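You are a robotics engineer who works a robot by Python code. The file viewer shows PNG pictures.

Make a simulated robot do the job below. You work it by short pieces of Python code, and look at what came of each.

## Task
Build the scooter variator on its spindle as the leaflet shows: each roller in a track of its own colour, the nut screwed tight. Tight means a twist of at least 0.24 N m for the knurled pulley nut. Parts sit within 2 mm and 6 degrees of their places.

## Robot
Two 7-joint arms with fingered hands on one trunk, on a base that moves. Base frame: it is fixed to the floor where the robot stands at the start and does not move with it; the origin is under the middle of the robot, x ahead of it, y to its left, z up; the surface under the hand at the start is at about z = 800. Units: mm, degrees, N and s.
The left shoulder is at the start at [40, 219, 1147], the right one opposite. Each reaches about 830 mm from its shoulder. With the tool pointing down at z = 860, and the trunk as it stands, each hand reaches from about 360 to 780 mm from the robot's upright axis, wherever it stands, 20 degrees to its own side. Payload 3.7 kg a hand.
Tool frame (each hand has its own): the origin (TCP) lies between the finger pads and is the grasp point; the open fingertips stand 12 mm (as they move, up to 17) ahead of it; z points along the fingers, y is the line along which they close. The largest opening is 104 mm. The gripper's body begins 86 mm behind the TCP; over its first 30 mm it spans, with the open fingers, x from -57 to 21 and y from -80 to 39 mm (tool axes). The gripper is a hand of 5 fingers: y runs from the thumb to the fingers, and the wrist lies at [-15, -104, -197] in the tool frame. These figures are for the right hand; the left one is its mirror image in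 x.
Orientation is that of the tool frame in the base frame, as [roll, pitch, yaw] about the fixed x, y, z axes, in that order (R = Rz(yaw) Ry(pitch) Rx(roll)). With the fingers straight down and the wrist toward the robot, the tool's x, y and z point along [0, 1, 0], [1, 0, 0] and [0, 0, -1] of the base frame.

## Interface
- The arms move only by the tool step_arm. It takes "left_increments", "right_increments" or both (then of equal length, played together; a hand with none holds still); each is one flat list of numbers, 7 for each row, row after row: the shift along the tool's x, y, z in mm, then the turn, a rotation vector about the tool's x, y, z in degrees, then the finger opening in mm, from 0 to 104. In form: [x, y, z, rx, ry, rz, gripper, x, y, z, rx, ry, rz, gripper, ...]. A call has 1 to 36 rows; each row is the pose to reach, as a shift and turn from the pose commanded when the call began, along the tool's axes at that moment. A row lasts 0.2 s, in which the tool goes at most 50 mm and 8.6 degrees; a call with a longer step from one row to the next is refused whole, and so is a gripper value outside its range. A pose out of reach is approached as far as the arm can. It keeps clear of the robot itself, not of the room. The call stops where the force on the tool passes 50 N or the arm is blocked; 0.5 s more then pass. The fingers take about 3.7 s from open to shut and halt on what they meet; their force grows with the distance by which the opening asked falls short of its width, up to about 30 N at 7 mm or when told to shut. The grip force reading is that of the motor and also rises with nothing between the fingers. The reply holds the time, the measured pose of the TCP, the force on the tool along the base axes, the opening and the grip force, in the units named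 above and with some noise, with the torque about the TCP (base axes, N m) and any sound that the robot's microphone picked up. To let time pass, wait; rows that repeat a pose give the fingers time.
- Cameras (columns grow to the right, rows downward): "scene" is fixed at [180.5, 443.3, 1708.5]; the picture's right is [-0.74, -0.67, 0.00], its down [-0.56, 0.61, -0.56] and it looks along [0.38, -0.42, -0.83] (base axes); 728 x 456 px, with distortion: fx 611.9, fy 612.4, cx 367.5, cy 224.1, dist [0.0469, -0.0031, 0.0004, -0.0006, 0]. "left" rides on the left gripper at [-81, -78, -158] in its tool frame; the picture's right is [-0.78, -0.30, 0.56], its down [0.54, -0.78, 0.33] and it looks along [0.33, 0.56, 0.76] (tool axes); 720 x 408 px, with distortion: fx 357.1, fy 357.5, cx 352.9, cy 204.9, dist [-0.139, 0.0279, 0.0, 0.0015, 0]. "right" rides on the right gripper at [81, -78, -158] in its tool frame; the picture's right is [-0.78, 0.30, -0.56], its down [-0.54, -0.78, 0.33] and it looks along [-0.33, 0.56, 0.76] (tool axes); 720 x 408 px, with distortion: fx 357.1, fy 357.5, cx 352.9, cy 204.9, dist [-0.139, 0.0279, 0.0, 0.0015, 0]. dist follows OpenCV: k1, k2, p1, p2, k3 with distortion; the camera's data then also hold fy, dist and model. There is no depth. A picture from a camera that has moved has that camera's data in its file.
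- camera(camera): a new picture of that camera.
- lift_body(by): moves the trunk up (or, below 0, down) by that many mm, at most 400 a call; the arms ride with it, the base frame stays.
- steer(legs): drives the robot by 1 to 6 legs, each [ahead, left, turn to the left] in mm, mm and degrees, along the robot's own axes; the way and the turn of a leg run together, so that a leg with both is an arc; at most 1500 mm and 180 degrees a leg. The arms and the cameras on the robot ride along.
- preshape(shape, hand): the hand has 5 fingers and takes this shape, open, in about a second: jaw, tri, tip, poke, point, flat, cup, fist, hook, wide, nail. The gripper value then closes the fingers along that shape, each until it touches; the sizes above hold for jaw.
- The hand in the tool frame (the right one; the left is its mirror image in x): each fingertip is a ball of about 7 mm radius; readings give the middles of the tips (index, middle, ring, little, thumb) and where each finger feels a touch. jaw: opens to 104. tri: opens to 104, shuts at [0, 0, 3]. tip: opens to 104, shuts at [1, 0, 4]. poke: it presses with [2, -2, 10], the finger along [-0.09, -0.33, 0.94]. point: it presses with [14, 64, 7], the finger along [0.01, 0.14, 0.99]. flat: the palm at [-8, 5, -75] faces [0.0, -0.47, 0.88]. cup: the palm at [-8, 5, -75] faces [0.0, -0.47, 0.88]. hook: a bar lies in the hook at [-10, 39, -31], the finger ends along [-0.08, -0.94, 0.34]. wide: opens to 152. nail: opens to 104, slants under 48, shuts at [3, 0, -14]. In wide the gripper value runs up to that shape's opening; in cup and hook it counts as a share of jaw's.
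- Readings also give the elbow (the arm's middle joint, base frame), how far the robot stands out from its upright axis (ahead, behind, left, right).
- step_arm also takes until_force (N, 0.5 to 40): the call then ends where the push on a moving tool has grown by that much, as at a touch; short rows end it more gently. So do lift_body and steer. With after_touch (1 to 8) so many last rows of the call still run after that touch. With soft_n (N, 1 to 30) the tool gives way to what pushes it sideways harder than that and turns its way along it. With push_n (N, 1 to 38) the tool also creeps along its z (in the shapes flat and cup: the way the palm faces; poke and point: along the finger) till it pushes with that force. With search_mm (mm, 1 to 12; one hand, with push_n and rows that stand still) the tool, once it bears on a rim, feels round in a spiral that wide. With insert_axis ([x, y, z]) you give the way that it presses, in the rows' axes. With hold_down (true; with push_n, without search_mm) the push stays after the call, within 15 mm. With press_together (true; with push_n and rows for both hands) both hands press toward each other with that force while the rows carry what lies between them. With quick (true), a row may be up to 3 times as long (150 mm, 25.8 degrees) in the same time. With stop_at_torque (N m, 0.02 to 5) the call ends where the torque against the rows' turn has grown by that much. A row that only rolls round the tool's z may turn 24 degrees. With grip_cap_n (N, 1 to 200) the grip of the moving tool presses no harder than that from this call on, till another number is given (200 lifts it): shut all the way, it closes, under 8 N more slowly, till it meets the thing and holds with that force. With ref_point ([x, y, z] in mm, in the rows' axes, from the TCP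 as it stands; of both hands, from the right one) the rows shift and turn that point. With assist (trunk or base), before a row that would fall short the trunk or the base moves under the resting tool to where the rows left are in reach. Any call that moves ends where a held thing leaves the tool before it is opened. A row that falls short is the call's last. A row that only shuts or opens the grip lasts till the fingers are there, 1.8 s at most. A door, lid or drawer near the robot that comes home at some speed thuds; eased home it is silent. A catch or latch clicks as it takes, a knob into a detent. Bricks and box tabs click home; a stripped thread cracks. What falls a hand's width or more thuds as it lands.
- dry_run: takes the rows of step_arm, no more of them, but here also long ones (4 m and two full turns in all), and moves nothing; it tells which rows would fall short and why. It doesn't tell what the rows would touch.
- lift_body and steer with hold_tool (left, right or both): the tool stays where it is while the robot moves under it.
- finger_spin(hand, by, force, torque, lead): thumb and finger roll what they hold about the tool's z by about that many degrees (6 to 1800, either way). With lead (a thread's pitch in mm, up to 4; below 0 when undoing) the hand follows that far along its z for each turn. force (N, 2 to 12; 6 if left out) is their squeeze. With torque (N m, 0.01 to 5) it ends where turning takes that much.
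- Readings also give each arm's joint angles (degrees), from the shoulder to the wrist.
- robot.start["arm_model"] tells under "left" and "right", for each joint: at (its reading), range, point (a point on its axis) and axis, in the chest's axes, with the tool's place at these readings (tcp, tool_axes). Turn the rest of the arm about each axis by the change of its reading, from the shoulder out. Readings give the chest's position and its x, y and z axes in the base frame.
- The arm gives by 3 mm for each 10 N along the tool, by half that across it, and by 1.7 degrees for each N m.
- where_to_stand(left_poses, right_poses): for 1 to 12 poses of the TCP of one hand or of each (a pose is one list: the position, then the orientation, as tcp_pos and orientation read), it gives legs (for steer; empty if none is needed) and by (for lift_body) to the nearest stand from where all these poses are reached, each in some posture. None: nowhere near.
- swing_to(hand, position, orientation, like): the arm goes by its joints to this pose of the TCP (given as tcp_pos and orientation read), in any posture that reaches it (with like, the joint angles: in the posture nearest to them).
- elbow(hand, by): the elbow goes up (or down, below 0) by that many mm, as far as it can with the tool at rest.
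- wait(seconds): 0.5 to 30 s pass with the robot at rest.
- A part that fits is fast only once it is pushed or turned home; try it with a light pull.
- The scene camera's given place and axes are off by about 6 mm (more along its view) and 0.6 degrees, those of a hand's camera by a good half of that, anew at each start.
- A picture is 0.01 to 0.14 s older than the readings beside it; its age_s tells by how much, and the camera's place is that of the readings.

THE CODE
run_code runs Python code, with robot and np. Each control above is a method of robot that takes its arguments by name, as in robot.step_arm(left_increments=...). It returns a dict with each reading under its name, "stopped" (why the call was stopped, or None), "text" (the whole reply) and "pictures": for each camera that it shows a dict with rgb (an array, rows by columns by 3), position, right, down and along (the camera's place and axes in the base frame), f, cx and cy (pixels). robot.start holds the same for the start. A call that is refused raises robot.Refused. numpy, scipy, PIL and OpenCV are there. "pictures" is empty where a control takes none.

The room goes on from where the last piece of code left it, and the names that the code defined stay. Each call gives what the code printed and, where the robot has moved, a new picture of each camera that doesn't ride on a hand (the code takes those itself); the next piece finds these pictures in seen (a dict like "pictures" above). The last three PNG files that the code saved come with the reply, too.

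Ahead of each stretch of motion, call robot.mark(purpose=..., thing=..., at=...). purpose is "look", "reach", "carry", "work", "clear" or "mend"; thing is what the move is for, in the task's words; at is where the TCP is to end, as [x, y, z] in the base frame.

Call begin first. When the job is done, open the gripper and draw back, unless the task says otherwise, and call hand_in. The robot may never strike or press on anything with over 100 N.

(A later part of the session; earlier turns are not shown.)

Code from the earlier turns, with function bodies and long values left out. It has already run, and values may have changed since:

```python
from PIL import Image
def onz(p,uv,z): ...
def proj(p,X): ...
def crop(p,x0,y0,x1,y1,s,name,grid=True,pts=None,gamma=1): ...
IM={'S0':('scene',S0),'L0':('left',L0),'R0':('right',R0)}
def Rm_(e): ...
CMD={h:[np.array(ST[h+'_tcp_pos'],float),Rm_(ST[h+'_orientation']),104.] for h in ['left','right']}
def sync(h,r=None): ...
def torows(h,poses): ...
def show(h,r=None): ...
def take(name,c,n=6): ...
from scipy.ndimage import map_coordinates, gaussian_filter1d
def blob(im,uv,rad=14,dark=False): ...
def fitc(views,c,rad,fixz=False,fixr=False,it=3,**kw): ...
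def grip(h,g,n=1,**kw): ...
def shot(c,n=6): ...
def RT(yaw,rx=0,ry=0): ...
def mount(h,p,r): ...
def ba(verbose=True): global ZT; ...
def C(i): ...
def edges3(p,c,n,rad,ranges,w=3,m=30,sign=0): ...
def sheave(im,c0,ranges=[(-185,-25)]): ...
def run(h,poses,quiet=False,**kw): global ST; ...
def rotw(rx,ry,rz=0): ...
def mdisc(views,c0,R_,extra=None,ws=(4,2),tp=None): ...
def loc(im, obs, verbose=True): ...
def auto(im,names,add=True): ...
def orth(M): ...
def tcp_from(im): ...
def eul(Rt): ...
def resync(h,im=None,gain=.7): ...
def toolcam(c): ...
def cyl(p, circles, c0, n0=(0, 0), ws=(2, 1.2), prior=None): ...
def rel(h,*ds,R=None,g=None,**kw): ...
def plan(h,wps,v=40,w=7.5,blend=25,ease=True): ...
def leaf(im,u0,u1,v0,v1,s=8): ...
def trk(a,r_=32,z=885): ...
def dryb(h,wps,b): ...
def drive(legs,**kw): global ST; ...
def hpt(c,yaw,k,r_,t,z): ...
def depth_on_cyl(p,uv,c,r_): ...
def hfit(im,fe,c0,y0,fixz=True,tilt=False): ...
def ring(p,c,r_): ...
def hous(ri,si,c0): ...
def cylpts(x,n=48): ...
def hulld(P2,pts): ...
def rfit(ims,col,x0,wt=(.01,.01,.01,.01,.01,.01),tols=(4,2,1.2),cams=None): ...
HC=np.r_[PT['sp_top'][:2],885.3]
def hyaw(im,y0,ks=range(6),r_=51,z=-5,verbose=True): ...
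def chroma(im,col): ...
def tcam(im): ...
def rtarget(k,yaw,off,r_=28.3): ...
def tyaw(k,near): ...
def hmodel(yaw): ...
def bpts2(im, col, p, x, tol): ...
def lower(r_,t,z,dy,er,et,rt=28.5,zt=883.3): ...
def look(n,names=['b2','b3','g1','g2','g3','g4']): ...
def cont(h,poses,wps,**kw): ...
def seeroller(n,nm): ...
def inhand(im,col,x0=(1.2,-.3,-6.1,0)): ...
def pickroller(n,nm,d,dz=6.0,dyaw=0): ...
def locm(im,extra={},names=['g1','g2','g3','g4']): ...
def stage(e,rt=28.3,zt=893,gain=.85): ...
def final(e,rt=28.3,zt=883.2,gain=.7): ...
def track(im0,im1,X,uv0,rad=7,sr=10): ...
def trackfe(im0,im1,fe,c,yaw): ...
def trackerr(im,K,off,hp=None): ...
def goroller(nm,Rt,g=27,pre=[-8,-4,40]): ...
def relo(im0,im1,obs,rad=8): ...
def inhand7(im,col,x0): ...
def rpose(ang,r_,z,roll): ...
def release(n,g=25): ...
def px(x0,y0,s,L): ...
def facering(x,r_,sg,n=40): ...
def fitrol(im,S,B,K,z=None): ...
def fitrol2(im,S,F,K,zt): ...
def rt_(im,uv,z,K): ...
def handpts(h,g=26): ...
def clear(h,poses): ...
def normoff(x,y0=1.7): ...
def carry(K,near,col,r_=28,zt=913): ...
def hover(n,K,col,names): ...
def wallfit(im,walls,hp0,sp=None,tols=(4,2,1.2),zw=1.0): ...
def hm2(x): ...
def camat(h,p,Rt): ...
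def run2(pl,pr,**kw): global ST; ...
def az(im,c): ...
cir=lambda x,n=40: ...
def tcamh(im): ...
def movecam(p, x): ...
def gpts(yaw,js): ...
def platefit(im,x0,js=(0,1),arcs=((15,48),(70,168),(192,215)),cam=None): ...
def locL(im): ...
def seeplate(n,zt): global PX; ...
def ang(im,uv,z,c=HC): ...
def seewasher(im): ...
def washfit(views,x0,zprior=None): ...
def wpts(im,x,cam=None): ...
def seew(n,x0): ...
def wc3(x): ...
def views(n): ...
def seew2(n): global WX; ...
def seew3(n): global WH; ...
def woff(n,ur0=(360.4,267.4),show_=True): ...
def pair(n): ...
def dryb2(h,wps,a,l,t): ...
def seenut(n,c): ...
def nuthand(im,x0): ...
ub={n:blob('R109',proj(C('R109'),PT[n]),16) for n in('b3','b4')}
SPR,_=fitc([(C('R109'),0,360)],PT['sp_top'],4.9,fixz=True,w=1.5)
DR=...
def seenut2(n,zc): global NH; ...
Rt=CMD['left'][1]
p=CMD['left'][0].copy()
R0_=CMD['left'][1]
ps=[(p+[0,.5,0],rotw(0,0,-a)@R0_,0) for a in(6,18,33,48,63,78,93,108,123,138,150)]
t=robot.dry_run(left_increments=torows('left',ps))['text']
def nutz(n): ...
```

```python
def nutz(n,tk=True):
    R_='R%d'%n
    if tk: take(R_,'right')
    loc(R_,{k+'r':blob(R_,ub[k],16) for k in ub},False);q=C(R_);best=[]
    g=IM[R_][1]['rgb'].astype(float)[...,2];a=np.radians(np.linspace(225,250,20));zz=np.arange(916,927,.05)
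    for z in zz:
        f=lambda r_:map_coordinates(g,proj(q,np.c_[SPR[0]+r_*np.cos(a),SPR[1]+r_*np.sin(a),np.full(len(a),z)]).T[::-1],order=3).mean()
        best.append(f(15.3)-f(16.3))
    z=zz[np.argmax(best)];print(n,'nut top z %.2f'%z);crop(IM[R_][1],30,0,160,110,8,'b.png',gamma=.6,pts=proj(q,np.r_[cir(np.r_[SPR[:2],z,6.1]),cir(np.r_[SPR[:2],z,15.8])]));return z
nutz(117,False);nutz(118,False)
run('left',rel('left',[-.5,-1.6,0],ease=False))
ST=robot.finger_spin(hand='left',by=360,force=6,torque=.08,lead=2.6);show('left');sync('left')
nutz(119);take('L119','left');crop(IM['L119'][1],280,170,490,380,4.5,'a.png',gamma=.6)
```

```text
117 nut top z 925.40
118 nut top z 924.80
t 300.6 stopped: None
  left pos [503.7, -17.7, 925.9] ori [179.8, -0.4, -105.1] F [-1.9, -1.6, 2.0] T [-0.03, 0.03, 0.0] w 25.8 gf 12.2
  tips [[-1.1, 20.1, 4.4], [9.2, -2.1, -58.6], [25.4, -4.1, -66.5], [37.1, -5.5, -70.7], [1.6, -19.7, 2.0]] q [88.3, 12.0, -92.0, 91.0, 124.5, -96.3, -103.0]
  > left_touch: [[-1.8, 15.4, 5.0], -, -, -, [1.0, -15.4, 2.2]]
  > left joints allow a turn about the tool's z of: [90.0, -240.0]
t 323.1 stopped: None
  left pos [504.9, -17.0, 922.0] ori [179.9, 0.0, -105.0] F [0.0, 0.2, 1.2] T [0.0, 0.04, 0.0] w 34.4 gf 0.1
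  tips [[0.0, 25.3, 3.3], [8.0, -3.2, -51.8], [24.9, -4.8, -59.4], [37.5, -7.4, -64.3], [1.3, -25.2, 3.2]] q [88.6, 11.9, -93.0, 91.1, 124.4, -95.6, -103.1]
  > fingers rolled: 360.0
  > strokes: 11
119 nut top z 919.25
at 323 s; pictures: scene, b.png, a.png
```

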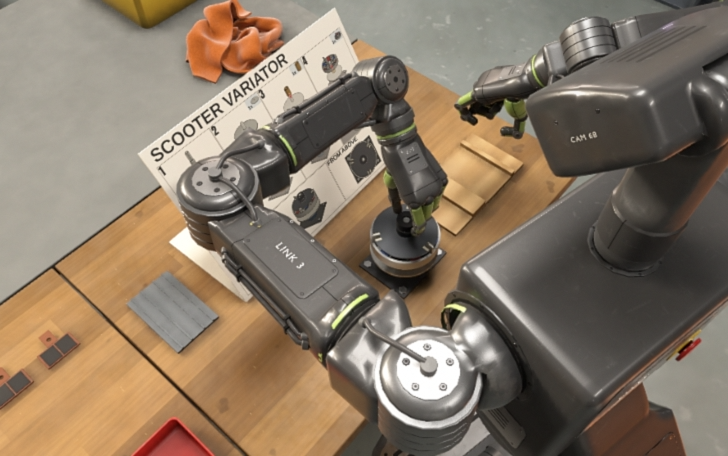

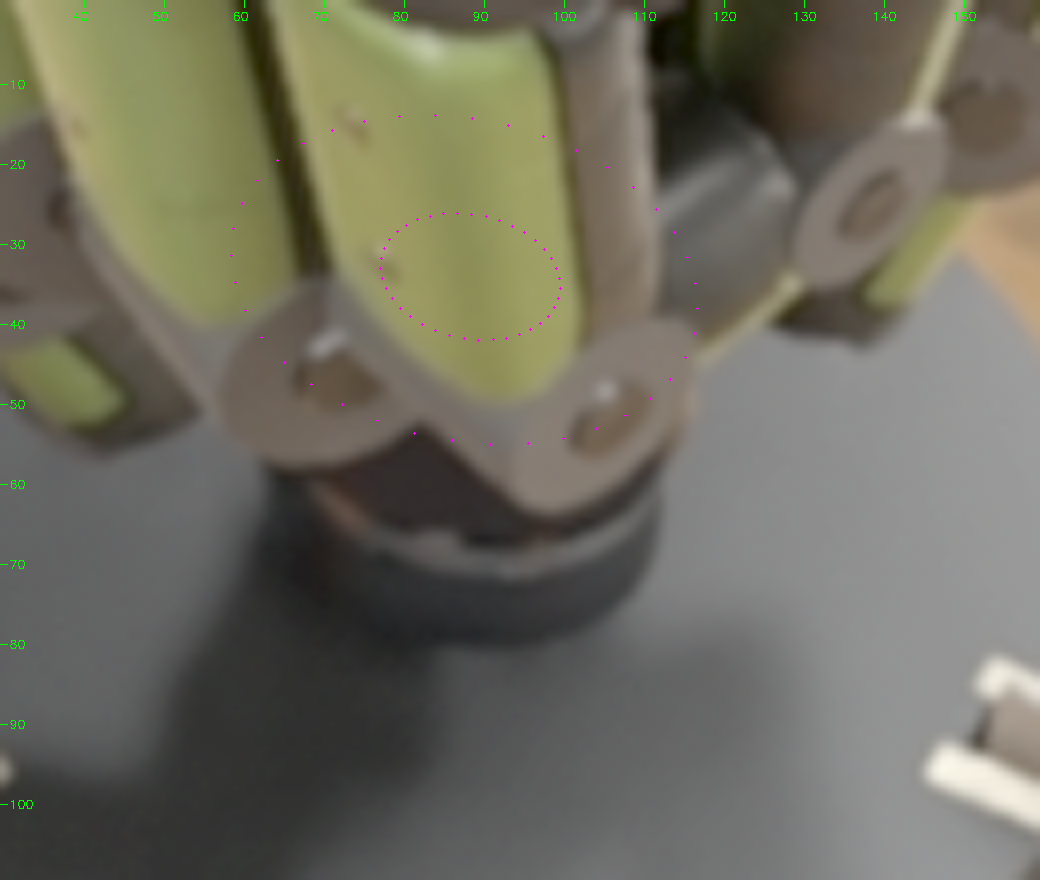

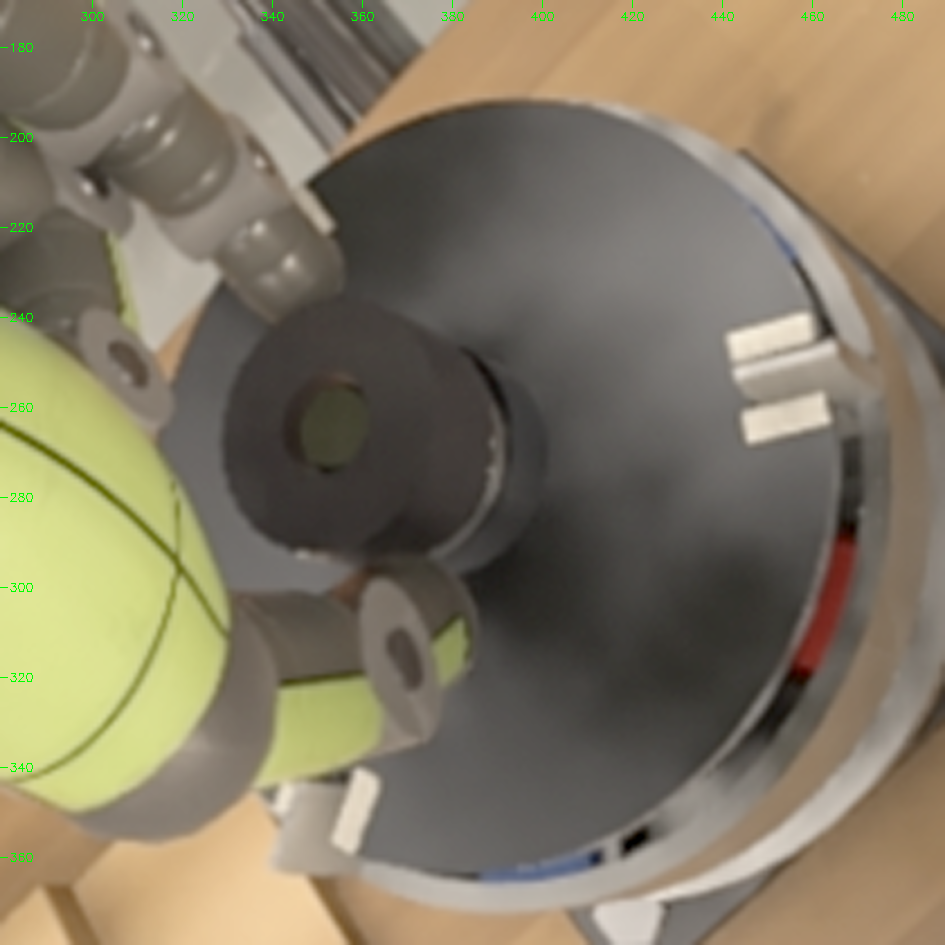

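```python
def nutzL(im,z0=923):
    q=C(im);a=az(im,HC);pt,Rt=tcp_from(im)
    dl,_=fitc([(q,a+70,a+130),(q,a-95,a-60)],[505,-16.6,893.6],52.93,fixz=True,fixr=True,w=3,sign=1)
    ax=dl[:2]-DR[:2]+SPR[:2];xo,_=fitc([(q,a+165,a+250),(q,a+85,a+110)],np.r_[ax,z0],15.8,fixz=True,fixr=True,w=2.5,sign=1)
    u=proj(q,xo[:3]);zz=np.arange(915,930,.05);z=zz[np.argmin([np.linalg.norm(onz(q,u,z)[:2]-ax) for z in zz])];c=onz(q,u,z)
    print(im,'nut top %.2f'%z,'side',c[:2]-ax,'in tool',Rt.T@(c-pt));return crop(IM[im][1],320,225,410,305,7,None,gamma=.45,pts=proj(q,np.r_[cir(np.r_[c,15.8]),cir(np.r_[ax,920.7,4.9],12)]))
a=[nutzL(i) for i in('L116','L118','L119')];Image.fromarray(np.hstack(a)).save('a.png')
```

```text
circle [504.36, -16.79, 893.6, 52.93] mad 0.08 [54, 60]
circle [507.93, -17.68, 923.0, 15.8] mad 0.11 [60, 60]
L116 nut top 926.85 side [ 0.  -0.6] in tool [-0.7  2.   0.4]
circle [501.39, -15.36, 893.6, 52.93] mad 0.22 [60, 58]
circle [503.78, -14.72, 923.0, 15.8] mad 0.60 [55, 45]
L118 nut top 920.45 side [ 0. -0.] in tool [0.1 2.6 6.2]
circle [501.77, -16.31, 893.6, 52.93] mad 0.10 [60, 57]
circle [501.47, -16.81, 923.0, 15.8] mad 0.10 [60, 32]
L119 nut top 924.45 side [-0.1  0.3] in tool [-0.5  1.7 -2.9]
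at 323 s; pictures: a.png
```

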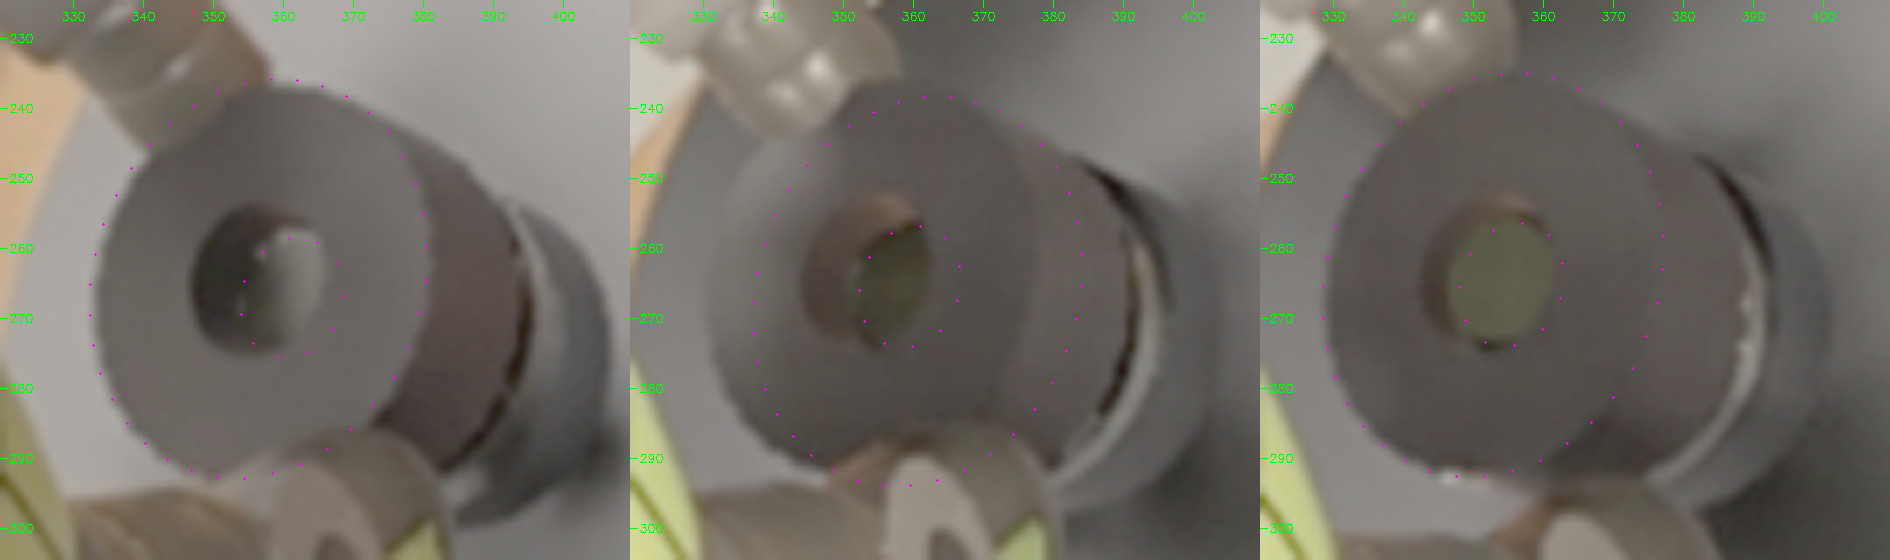

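```python
ST=robot.finger_spin(hand='left',by=960,force=6,torque=.08,lead=1.5);show('left');sync('left')
nutz(120);take('L120','left');Image.fromarray(nutzL('L120',920)).save('c.png');crop(IM['L120'][1],280,170,490,380,4.5,'a.png',gamma=.6)
```

```text
t 357.4 stopped: the twist at the wrist rose to the torque asked for
  left pos [504.8, -16.4, 919.4] ori [179.9, 0.0, -105.0] F [-0.6, 0.3, -0.4] T [-0.01, 0.02, 0.0] w 31.0 gf 0.1
  tips [[-8.0, 23.3, 3.8], [7.9, -2.0, -51.4], [24.6, -6.3, -58.0], [35.6, -7.3, -65.1], [9.0, -22.9, 3.6]] q [88.3, 11.9, -93.2, 91.0, 124.1, -95.5, -103.2]
  > left_mean force: [-1.21, 0.64, 0.21]
  > right_mean force: [0.06, -0.05, 0.2]
  > fingers rolled: 597.0
  > strokes: 16
120 nut top z 916.00
circle [500.89, -15.74, 893.6, 52.93] mad 0.14 [60, 59]
circle [500.05, -15.36, 920.0, 15.8] mad 0.71 [60, 60]
L120 nut top 921.50 side [-0.6  1.2] in tool [-0.8  3.  -2.2]
at 357 s; pictures: scene, b.png, c.png, a.png
```

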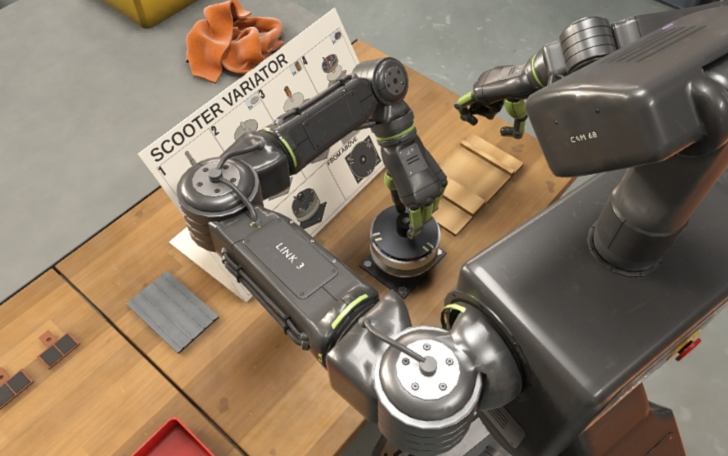

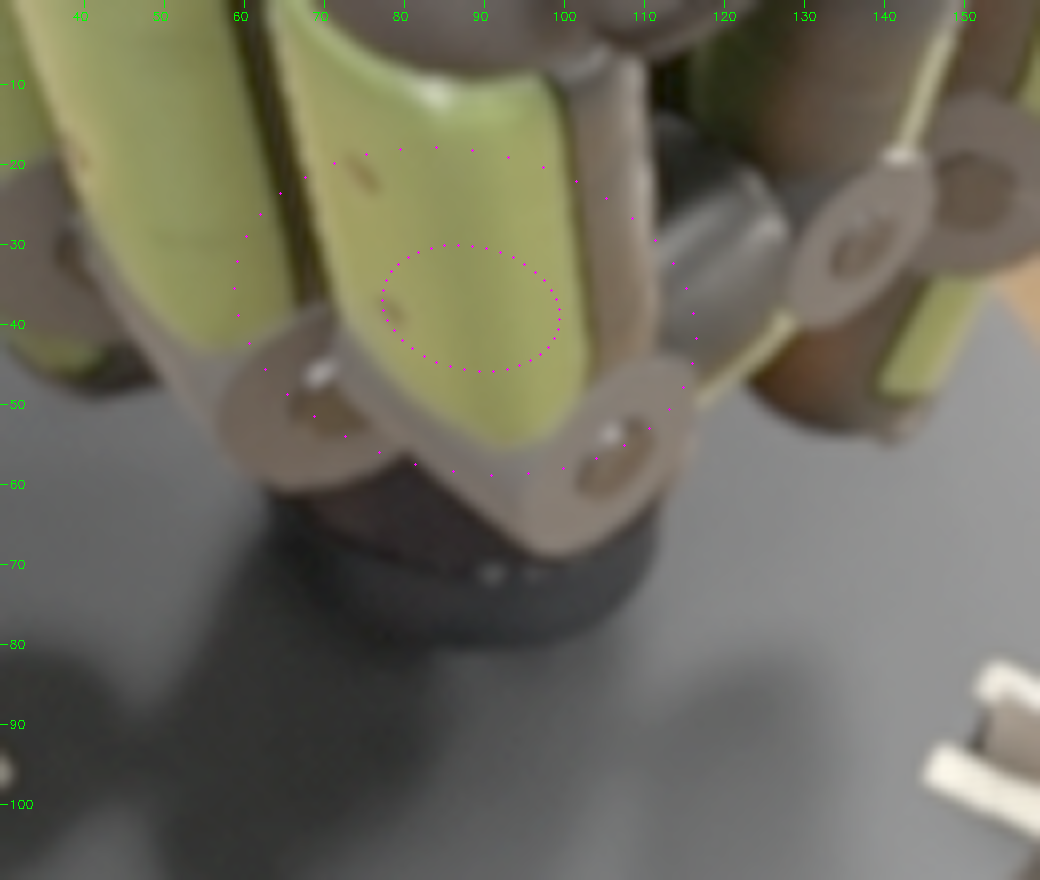

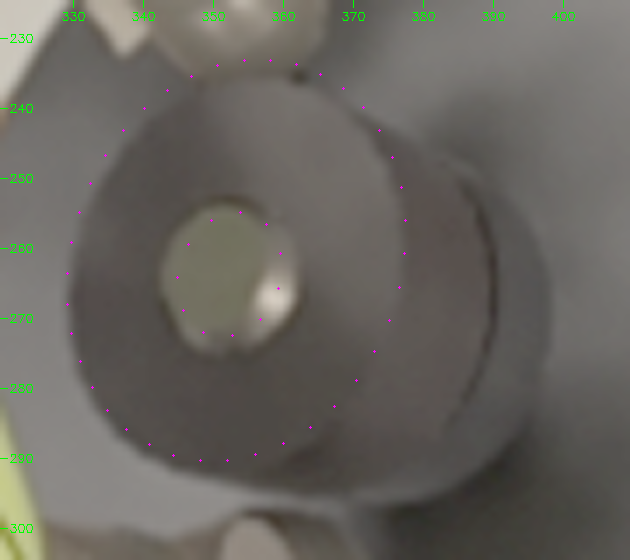

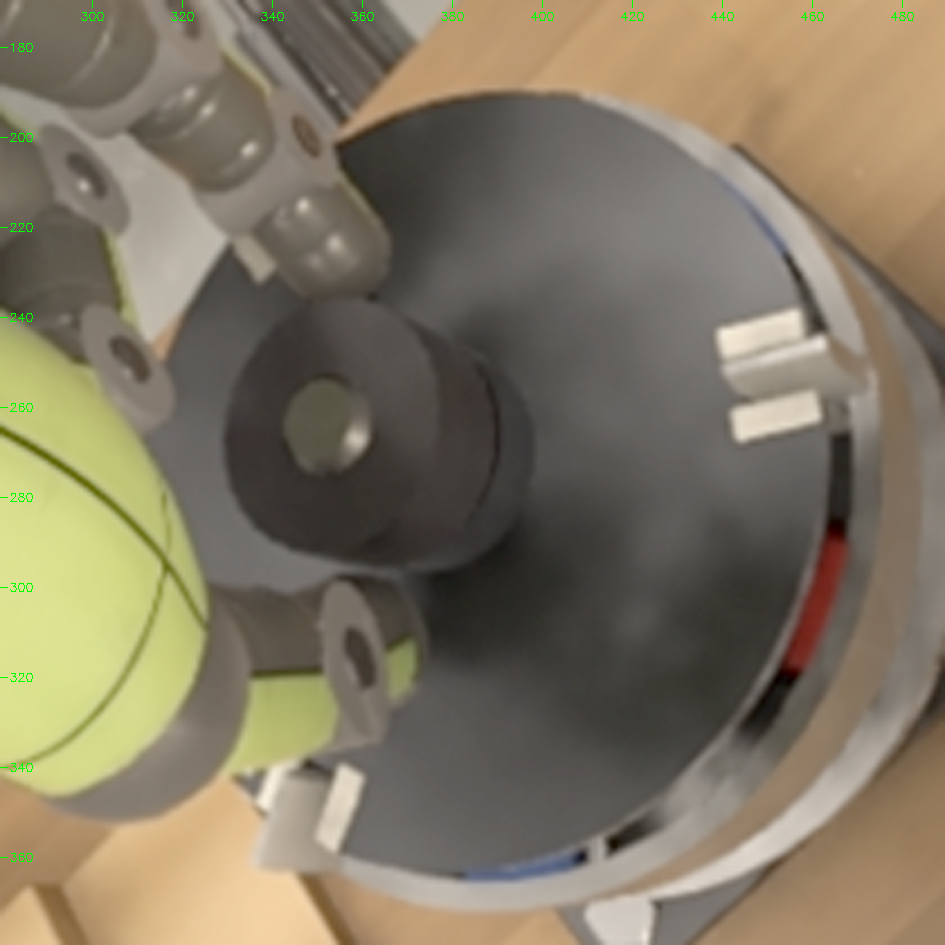

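```python
print(CMD['left'][0],eul(CMD['left'][1]))
grip('left',0,3,grip_cap_n=30)
take('L121','left');crop(IM['L121'][1],280,170,490,380,4.5,'a.png',gamma=.6);print([k for k in ST.keys()])
```

```text
[504.8 -16.4 919.4] [ 179.9    0.  -105. ]
t 359.1 stopped: None
  left pos [506.1, -17.1, 919.2] ori [179.9, 0.0, -104.9] F [3.7, -0.7, 0.3] T [-0.02, 0.0, 0.04] w 21.3 gf 30.3
  tips [[-0.9, 21.0, 4.1], [9.3, -4.4, -57.0], [24.7, -6.5, -64.0], [35.9, -7.1, -68.9], [0.3, -17.5, 2.9]] q [88.3, 11.9, -93.2, 91.0, 124.0, -95.4, -103.2]
  > left_mean force: [2.03, -0.68, -0.01]
  > left_touch: [[0.2, 18.0, 3.7], -, -, -, [0.1, -13.0, 3.3]]
  > right_mean force: [-0.05, 0.16, 0.04]
  > left joints allow a turn about the tool's z of: [90.0, -240.0]
['stopped', 'text', 'clock', 'left_tcp_pos', 'left_orientation', 'left_ft_force', 'left_mean force', 'left_ft_torque', 'left_width', 'left_grasp_force', 'left_shape', 'left_fingertips', 'left_touch', 'left_joint angles', 'left_elbow', 'right_tcp_pos', 'right_orientation', 'right_ft_force', 'right_mean force', 'right_ft_torque', 'right_width', 'right_grasp_force', 'right_shape', 'right_fingertips', 'right_joint angles', 'right_elbow', "left joints allow a turn about the tool's z of", 'trunk travel left (down, up)', 'robot x, y, heading', 'stands out', 'chest position', 'chest axes', 'pictures']
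at 359 s; pictures: scene, a.png
```

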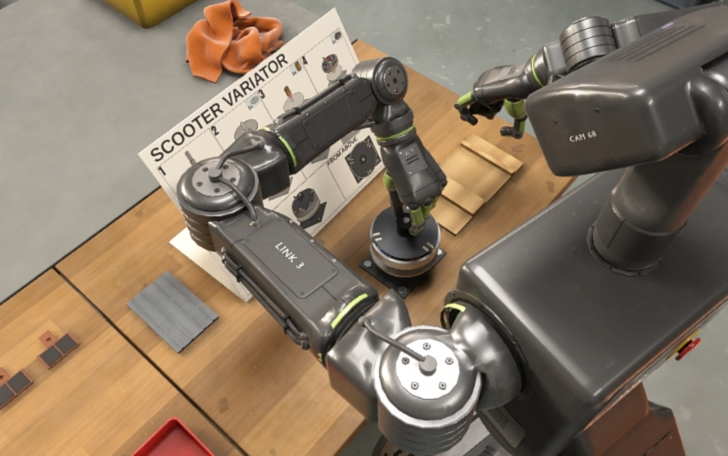

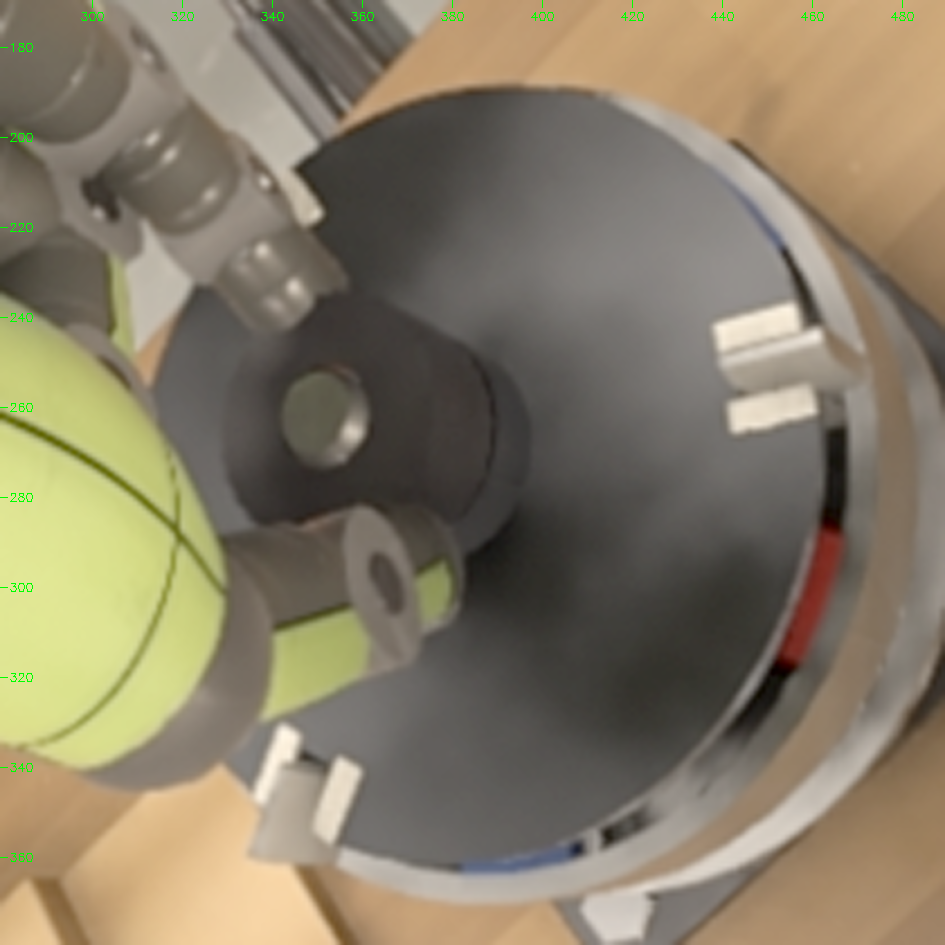

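```python
p=CMD['left'][0].copy();R0_=CMD['left'][1];o=np.array([0,1.5,0]);c=p+R0_@o
ps=[(c-rotw(0,0,-a)@R0_@o+[.4,0,0],rotw(0,0,-a)@R0_,0) for a in np.arange(3,52,3)]
t=robot.dry_run(left_increments=torows('left',ps))['text'];print(t[:200],min(clear('left',ps)))
if 'every row' in t:
    run('left',ps,stop_at_torque=.30)
    take('L122','left');crop(IM['L122'][1],280,170,490,380,4.5,'a.png',gamma=.6)
```

```text
every row is in reach
left fingertips at the last pose, as now bent (base frame): [[496.0, 2.0, 916.0], [498.0, -25.0, 977.0], [484.0, -34.0, 984.0], [474.0, -39.0, 989.0], [512.0, -34.0, 917.0]] (147, 14)
t 363.1 stopped: stopped in row 9 (left hand): the torque grew by the amount asked; the commanded pose is now the measured one
  left pos [505.9, -18.4, 919.3] ori [179.9, -0.1, -127.9] F [1.6, -1.8, 0.1] T [-0.02, -0.01, 0.26] w 21.4 gf 30.2
  tips [[-0.9, 21.0, 4.1], [8.1, -2.7, -58.6], [24.7, -3.6, -66.3], [37.2, -4.6, -71.1], [0.3, -17.5, 2.9]] q [90.4, 5.5, -95.9, 88.6, 121.8, -104.0, -120.6]
  > left_touch: [[1.0, 17.7, 4.2], -, -, -, [1.1, -13.6, 2.4]]
  > left joints allow a turn about the tool's z of: [70.0, -260.0]
  > stopped in row 9 (left hand): the torque grew by the amount asked; the commanded pose is now the measured one
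at 363 s; pictures: scene, a.png
```

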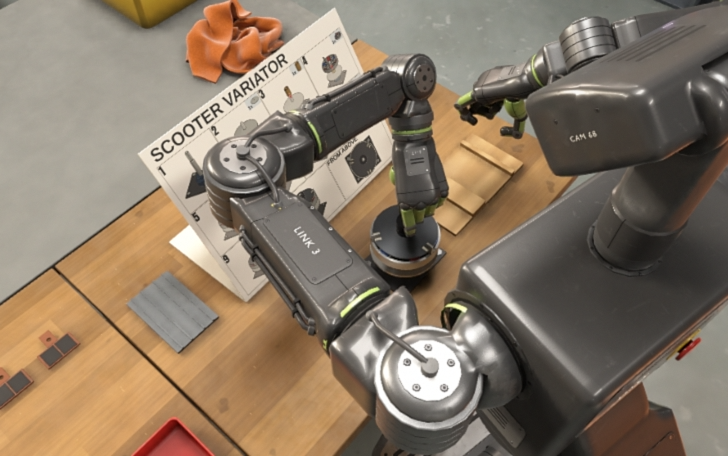

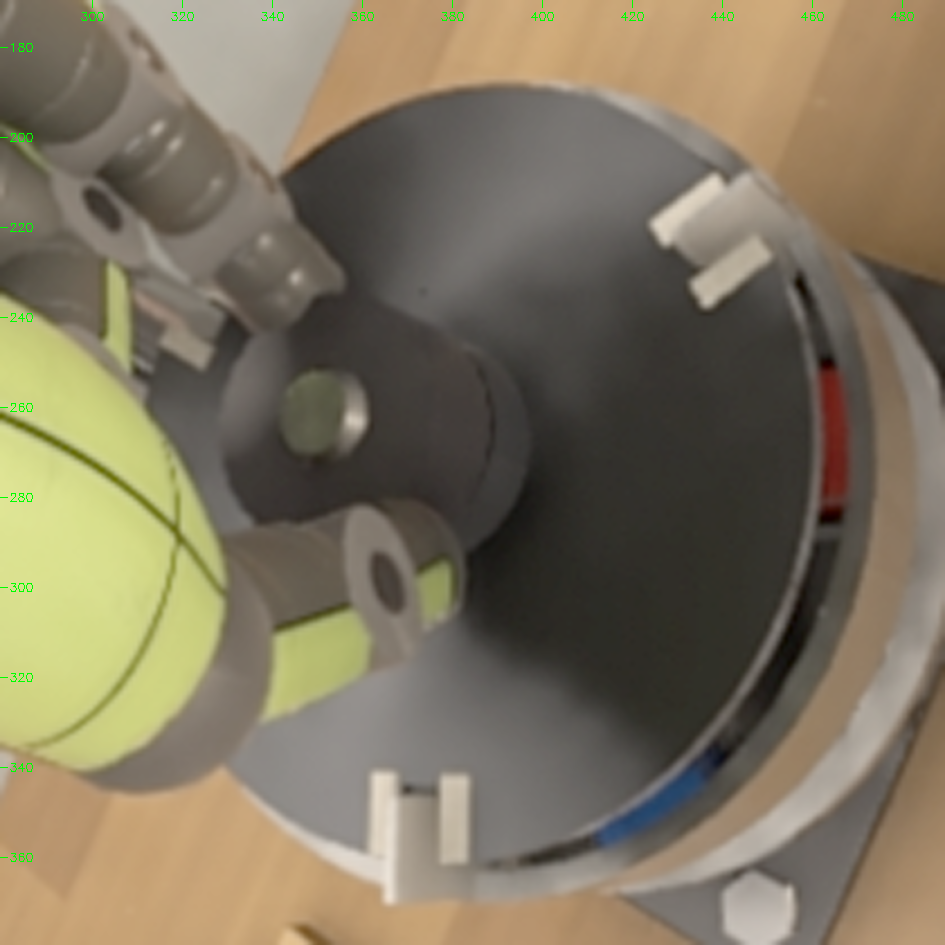

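```python
CMD['left'][2]=0;p=CMD['left'][0].copy();R0_=CMD['left'][1];c=p+R0_@o
run('left',[(c-rotw(0,0,-a)@R0_@o,rotw(0,0,-a)@R0_,0) for a in(1.5,3,4.3)],stop_at_torque=.13)
r_=robot.camera(camera='left');print([k for k in r_])
try: print([robot.camera(camera='left')['left_ft_torque'][2] for i in range(8)])
except Exception as e_: print(e_)
```

```text
t 364.2 stopped: None
  left pos [505.9, -18.7, 919.1] ori [179.9, 0.0, -132.4] F [1.9, -1.7, 2.3] T [-0.04, -0.01, 0.4] w 21.5 gf 30.4
  tips [[1.0, 22.0, 4.2], [8.1, -2.7, -58.6], [24.7, -3.6, -66.3], [37.2, -4.6, -71.1], [0.3, -17.5, 2.9]] q [92.9, 4.0, -99.0, 88.4, 122.9, -103.5, -125.4]
  > left_touch: [[0.0, 18.6, 4.0], -, -, -, [-0.2, -12.8, 2.2]]
  > left joints allow a turn about the tool's z of: [60.0, -120.0]
['stopped', 'text', 'taken', 'pictures']
'left_ft_torque'
at 364 s; pictures: scene
```

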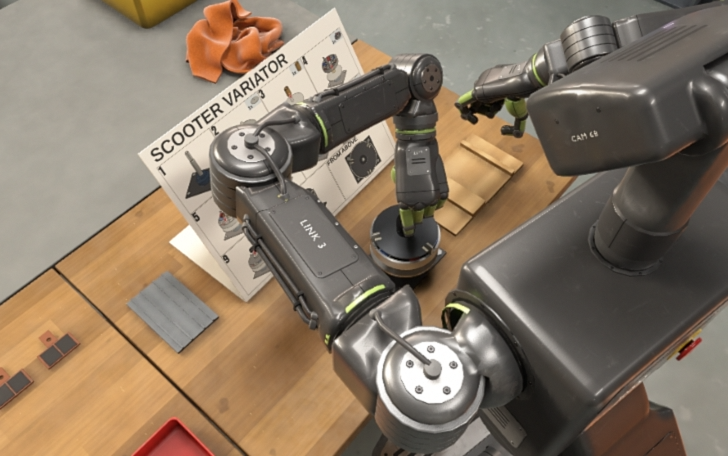

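```python
robot.mark(purpose='clear',thing='knurled pulley nut',at=[540,170,985])
grip('left',48,2)
p=CMD['left'][0].copy()
ps=plan('left',[(p+[0,0,45],None,None),([525,70,985],-75,None),([540,170,985],-5,None)],v=34,w=8.2,blend=20)
t=robot.dry_run(left_increments=torows('left',ps))['text'];cl=clear('left',ps);print(t[:200],min(cl))
if 'every row' in t and min(cl)[0]>22: run('left',ps)
take('S123','scene');take('R123','right');take('L123','left')
crop(IM['R123'][1],0,0,200,230,4.5,'a.png',gamma=.6);crop(IM['L123'][1],0,0,720,408,2,'b.png',gamma=.8);crop(IM['S123'][1],352,185,457,300,8,'c.png',gamma=.7)
```

```text
t 365.7 stopped: None
  left pos [505.9, -18.1, 919.8] ori [179.8, 0.1, -133.1] F [0.1, -0.3, -0.6] T [-0.04, -0.02, -0.01] w 48.2 gf 0.0
  tips [[0.7, 30.7, 3.9], [9.0, -4.4, -47.7], [25.7, -6.9, -55.9], [35.5, -8.5, -63.3], [-0.3, -32.1, 2.5]] q [93.0, 3.9, -99.0, 88.3, 122.9, -103.9, -125.9]
  > left_mean force: [0.8, -0.52, 0.38]
  > right_mean force: [-0.04, 0.05, -0.04]
  > left joints allow a turn about the tool's z of: [60.0, -120.0]
every row is in reach
left fingertips at the last pose, as now bent (base frame): [[539.0, 140.0, 981.0], [551.0, 174.0, 1033.0], [567.0, 175.0, 1041.0], [578.0, 176.0, 1048.0], [545.0, 202.0, 982.0]] (147, 14)
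t 370.7 stopped: None
  left pos [543.3, 170.1, 984.8] ori [-179.9, -0.1, -5.5] F [0.3, -0.4, 0.6] T [0.01, -0.01, 0.03] w 47.9 gf 0.0
  tips [[0.7, 30.7, 3.9], [9.0, -4.4, -46.8], [25.7, -6.9, -55.9], [36.9, -9.3, -62.6], [-0.3, -32.1, 2.5]] q [109.8, 74.8, -104.2, 129.0, 117.4, -59.3, -35.7]
  > left joints allow a turn about the tool's z of: [180.0, -40.0]
at 371 s; pictures: scene, a.png, b.png, c.png
```

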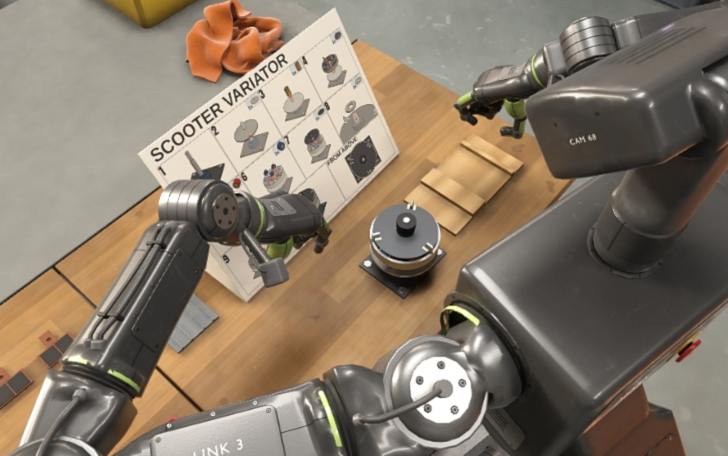

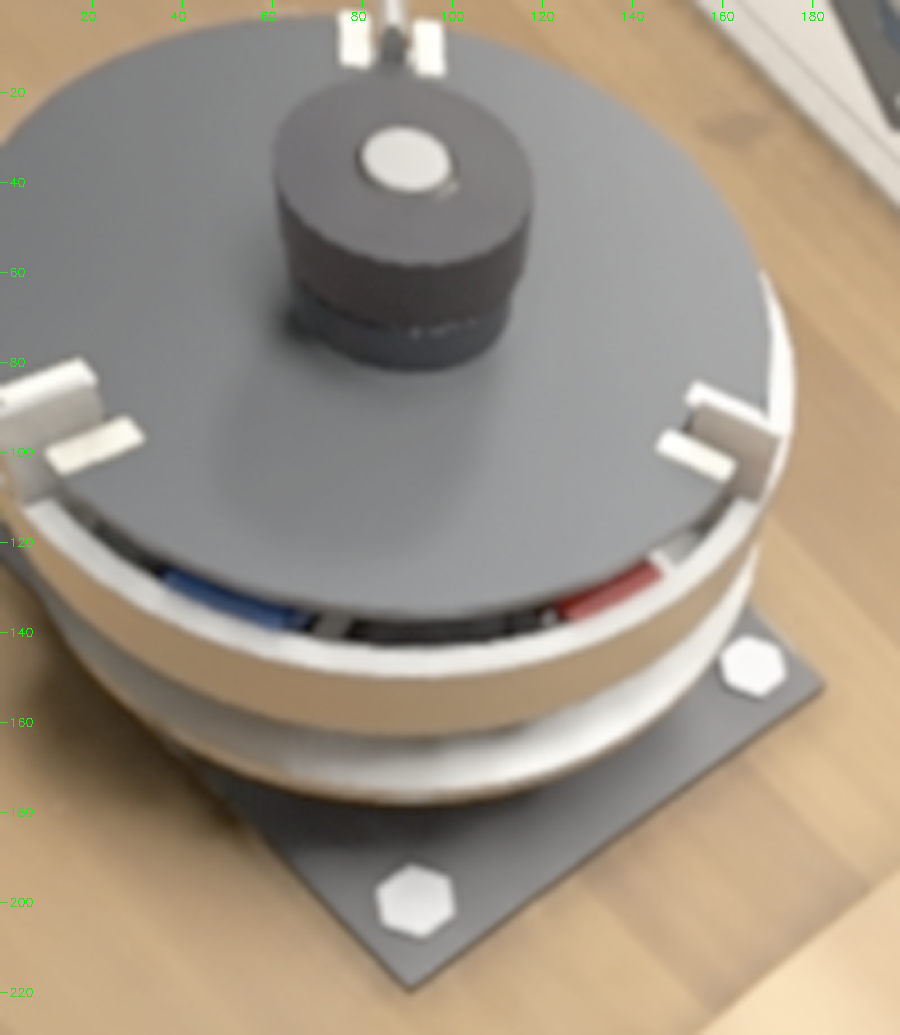

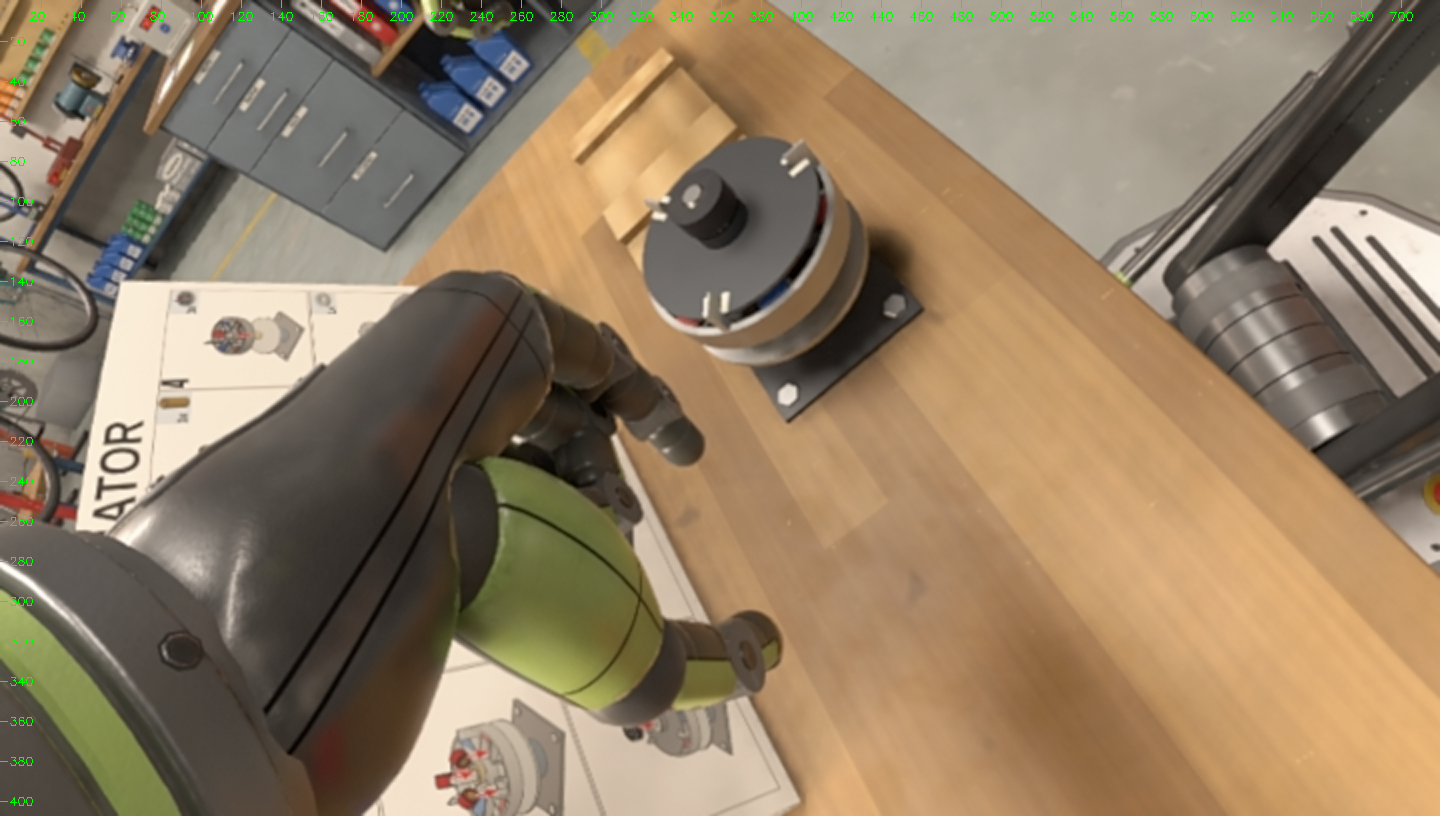

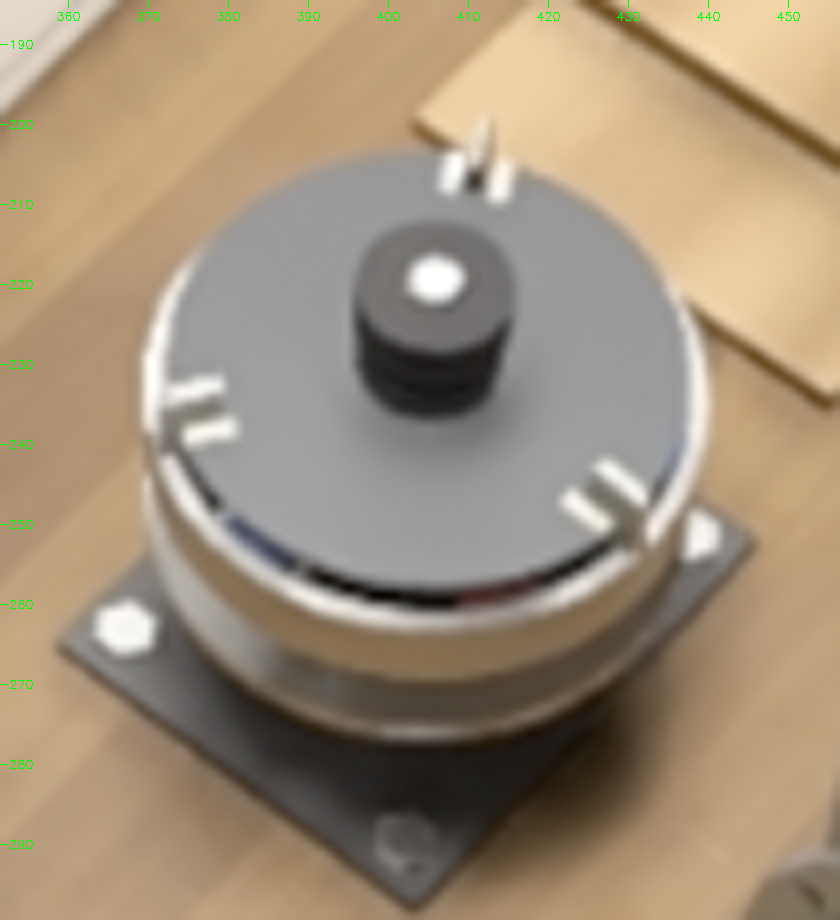

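```python
nutz(123,False)
print('notches',[ang('S123',u,894.8) for u in px(352,185,8,[(202,411),(603,497),(476,178)])],[ang('R123',u,894.8) for u in px(0,0,4.5,[(392,42)])])
for i in('R109','R123'): fitc([(C(i),-20,45),(C(i),75,115)],[505,-16.6,893.6],52.93,fixz=True,fixr=True,w=1.5,sign=1)
for i in('S108','S123'): fitc([(C(i),-45,0),(C(i),250,285)],[505,-16.6,893.6],52.93,fixz=True,fixr=True,w=2)
Image.fromarray(np.vstack([IM['S0'][1]['rgb'],IM['S123'][1]['rgb']])).save('a.png')
```

```text
123 nut top z 918.10
notches [(58.6, 48.1), (175.8, 47.9), (-62.4, 45.5)] [(58.0, 46.4)]
circle [504.49, -16.27, 893.6, 52.93] mad 0.04 [12, 60]
circle [504.48, -16.98, 893.6, 52.93] mad 0.05 [11, 60]
circle [505.02, -16.08, 893.6, 52.93] mad 0.04 [60, 60]
circle [504.87, -16.06, 893.6, 52.93] mad 0.04 [60, 60]
at 371 s; pictures: b.png, a.png
```

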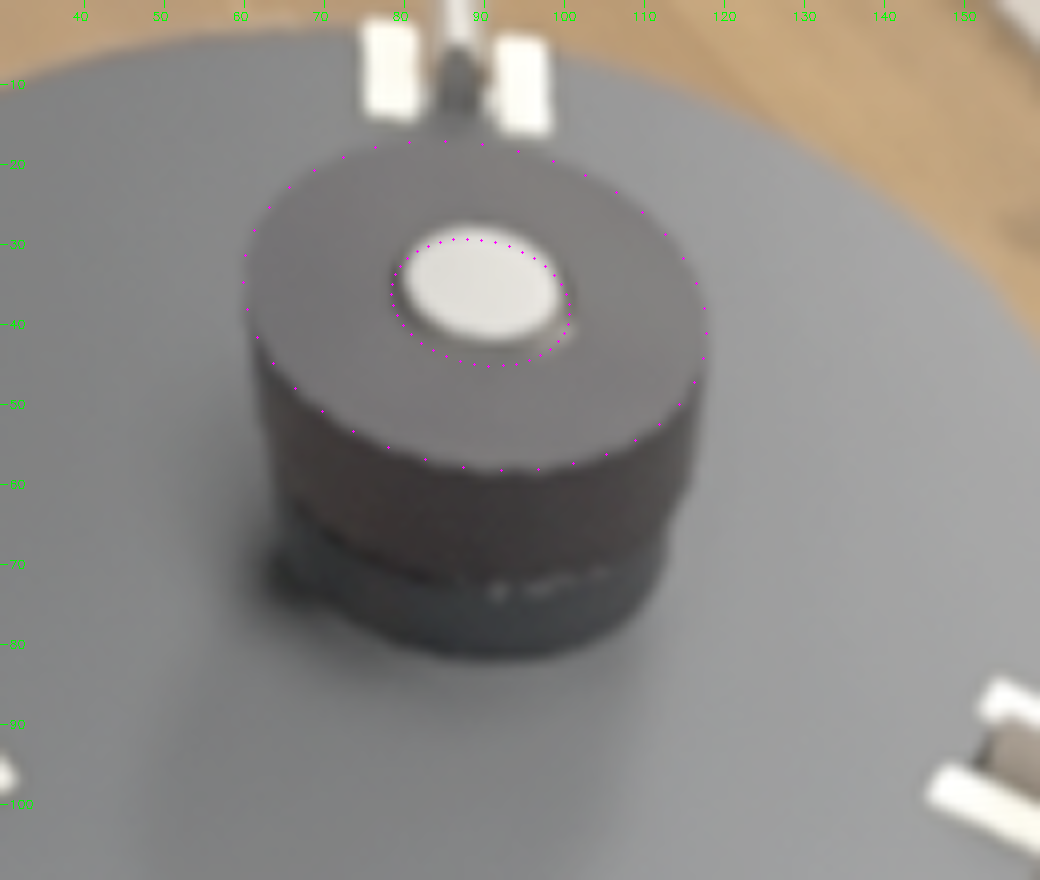

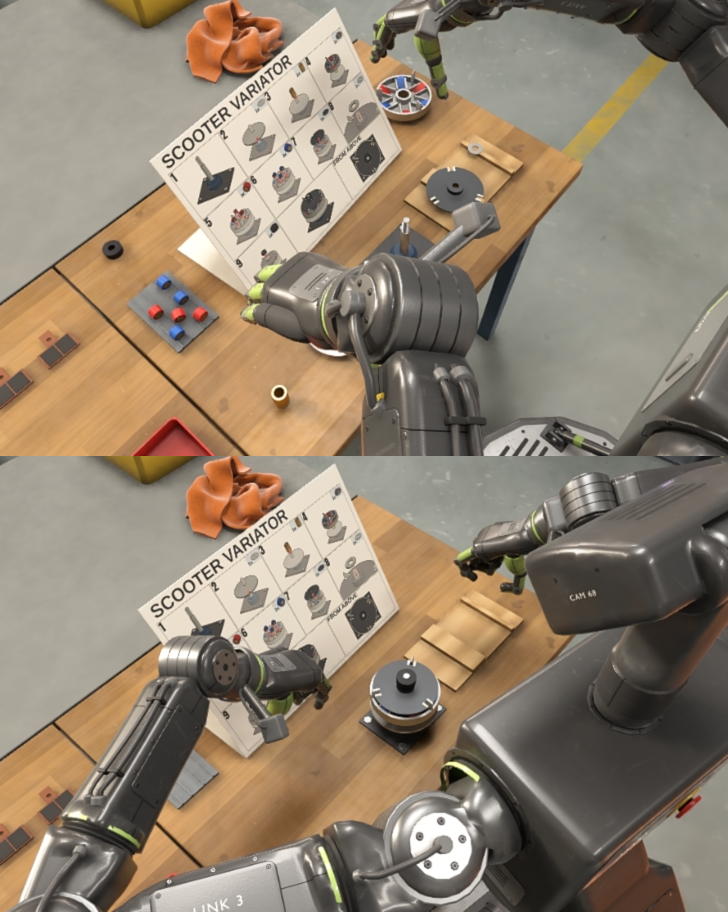

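Request:
hand_in()

```text
Handed in.
```

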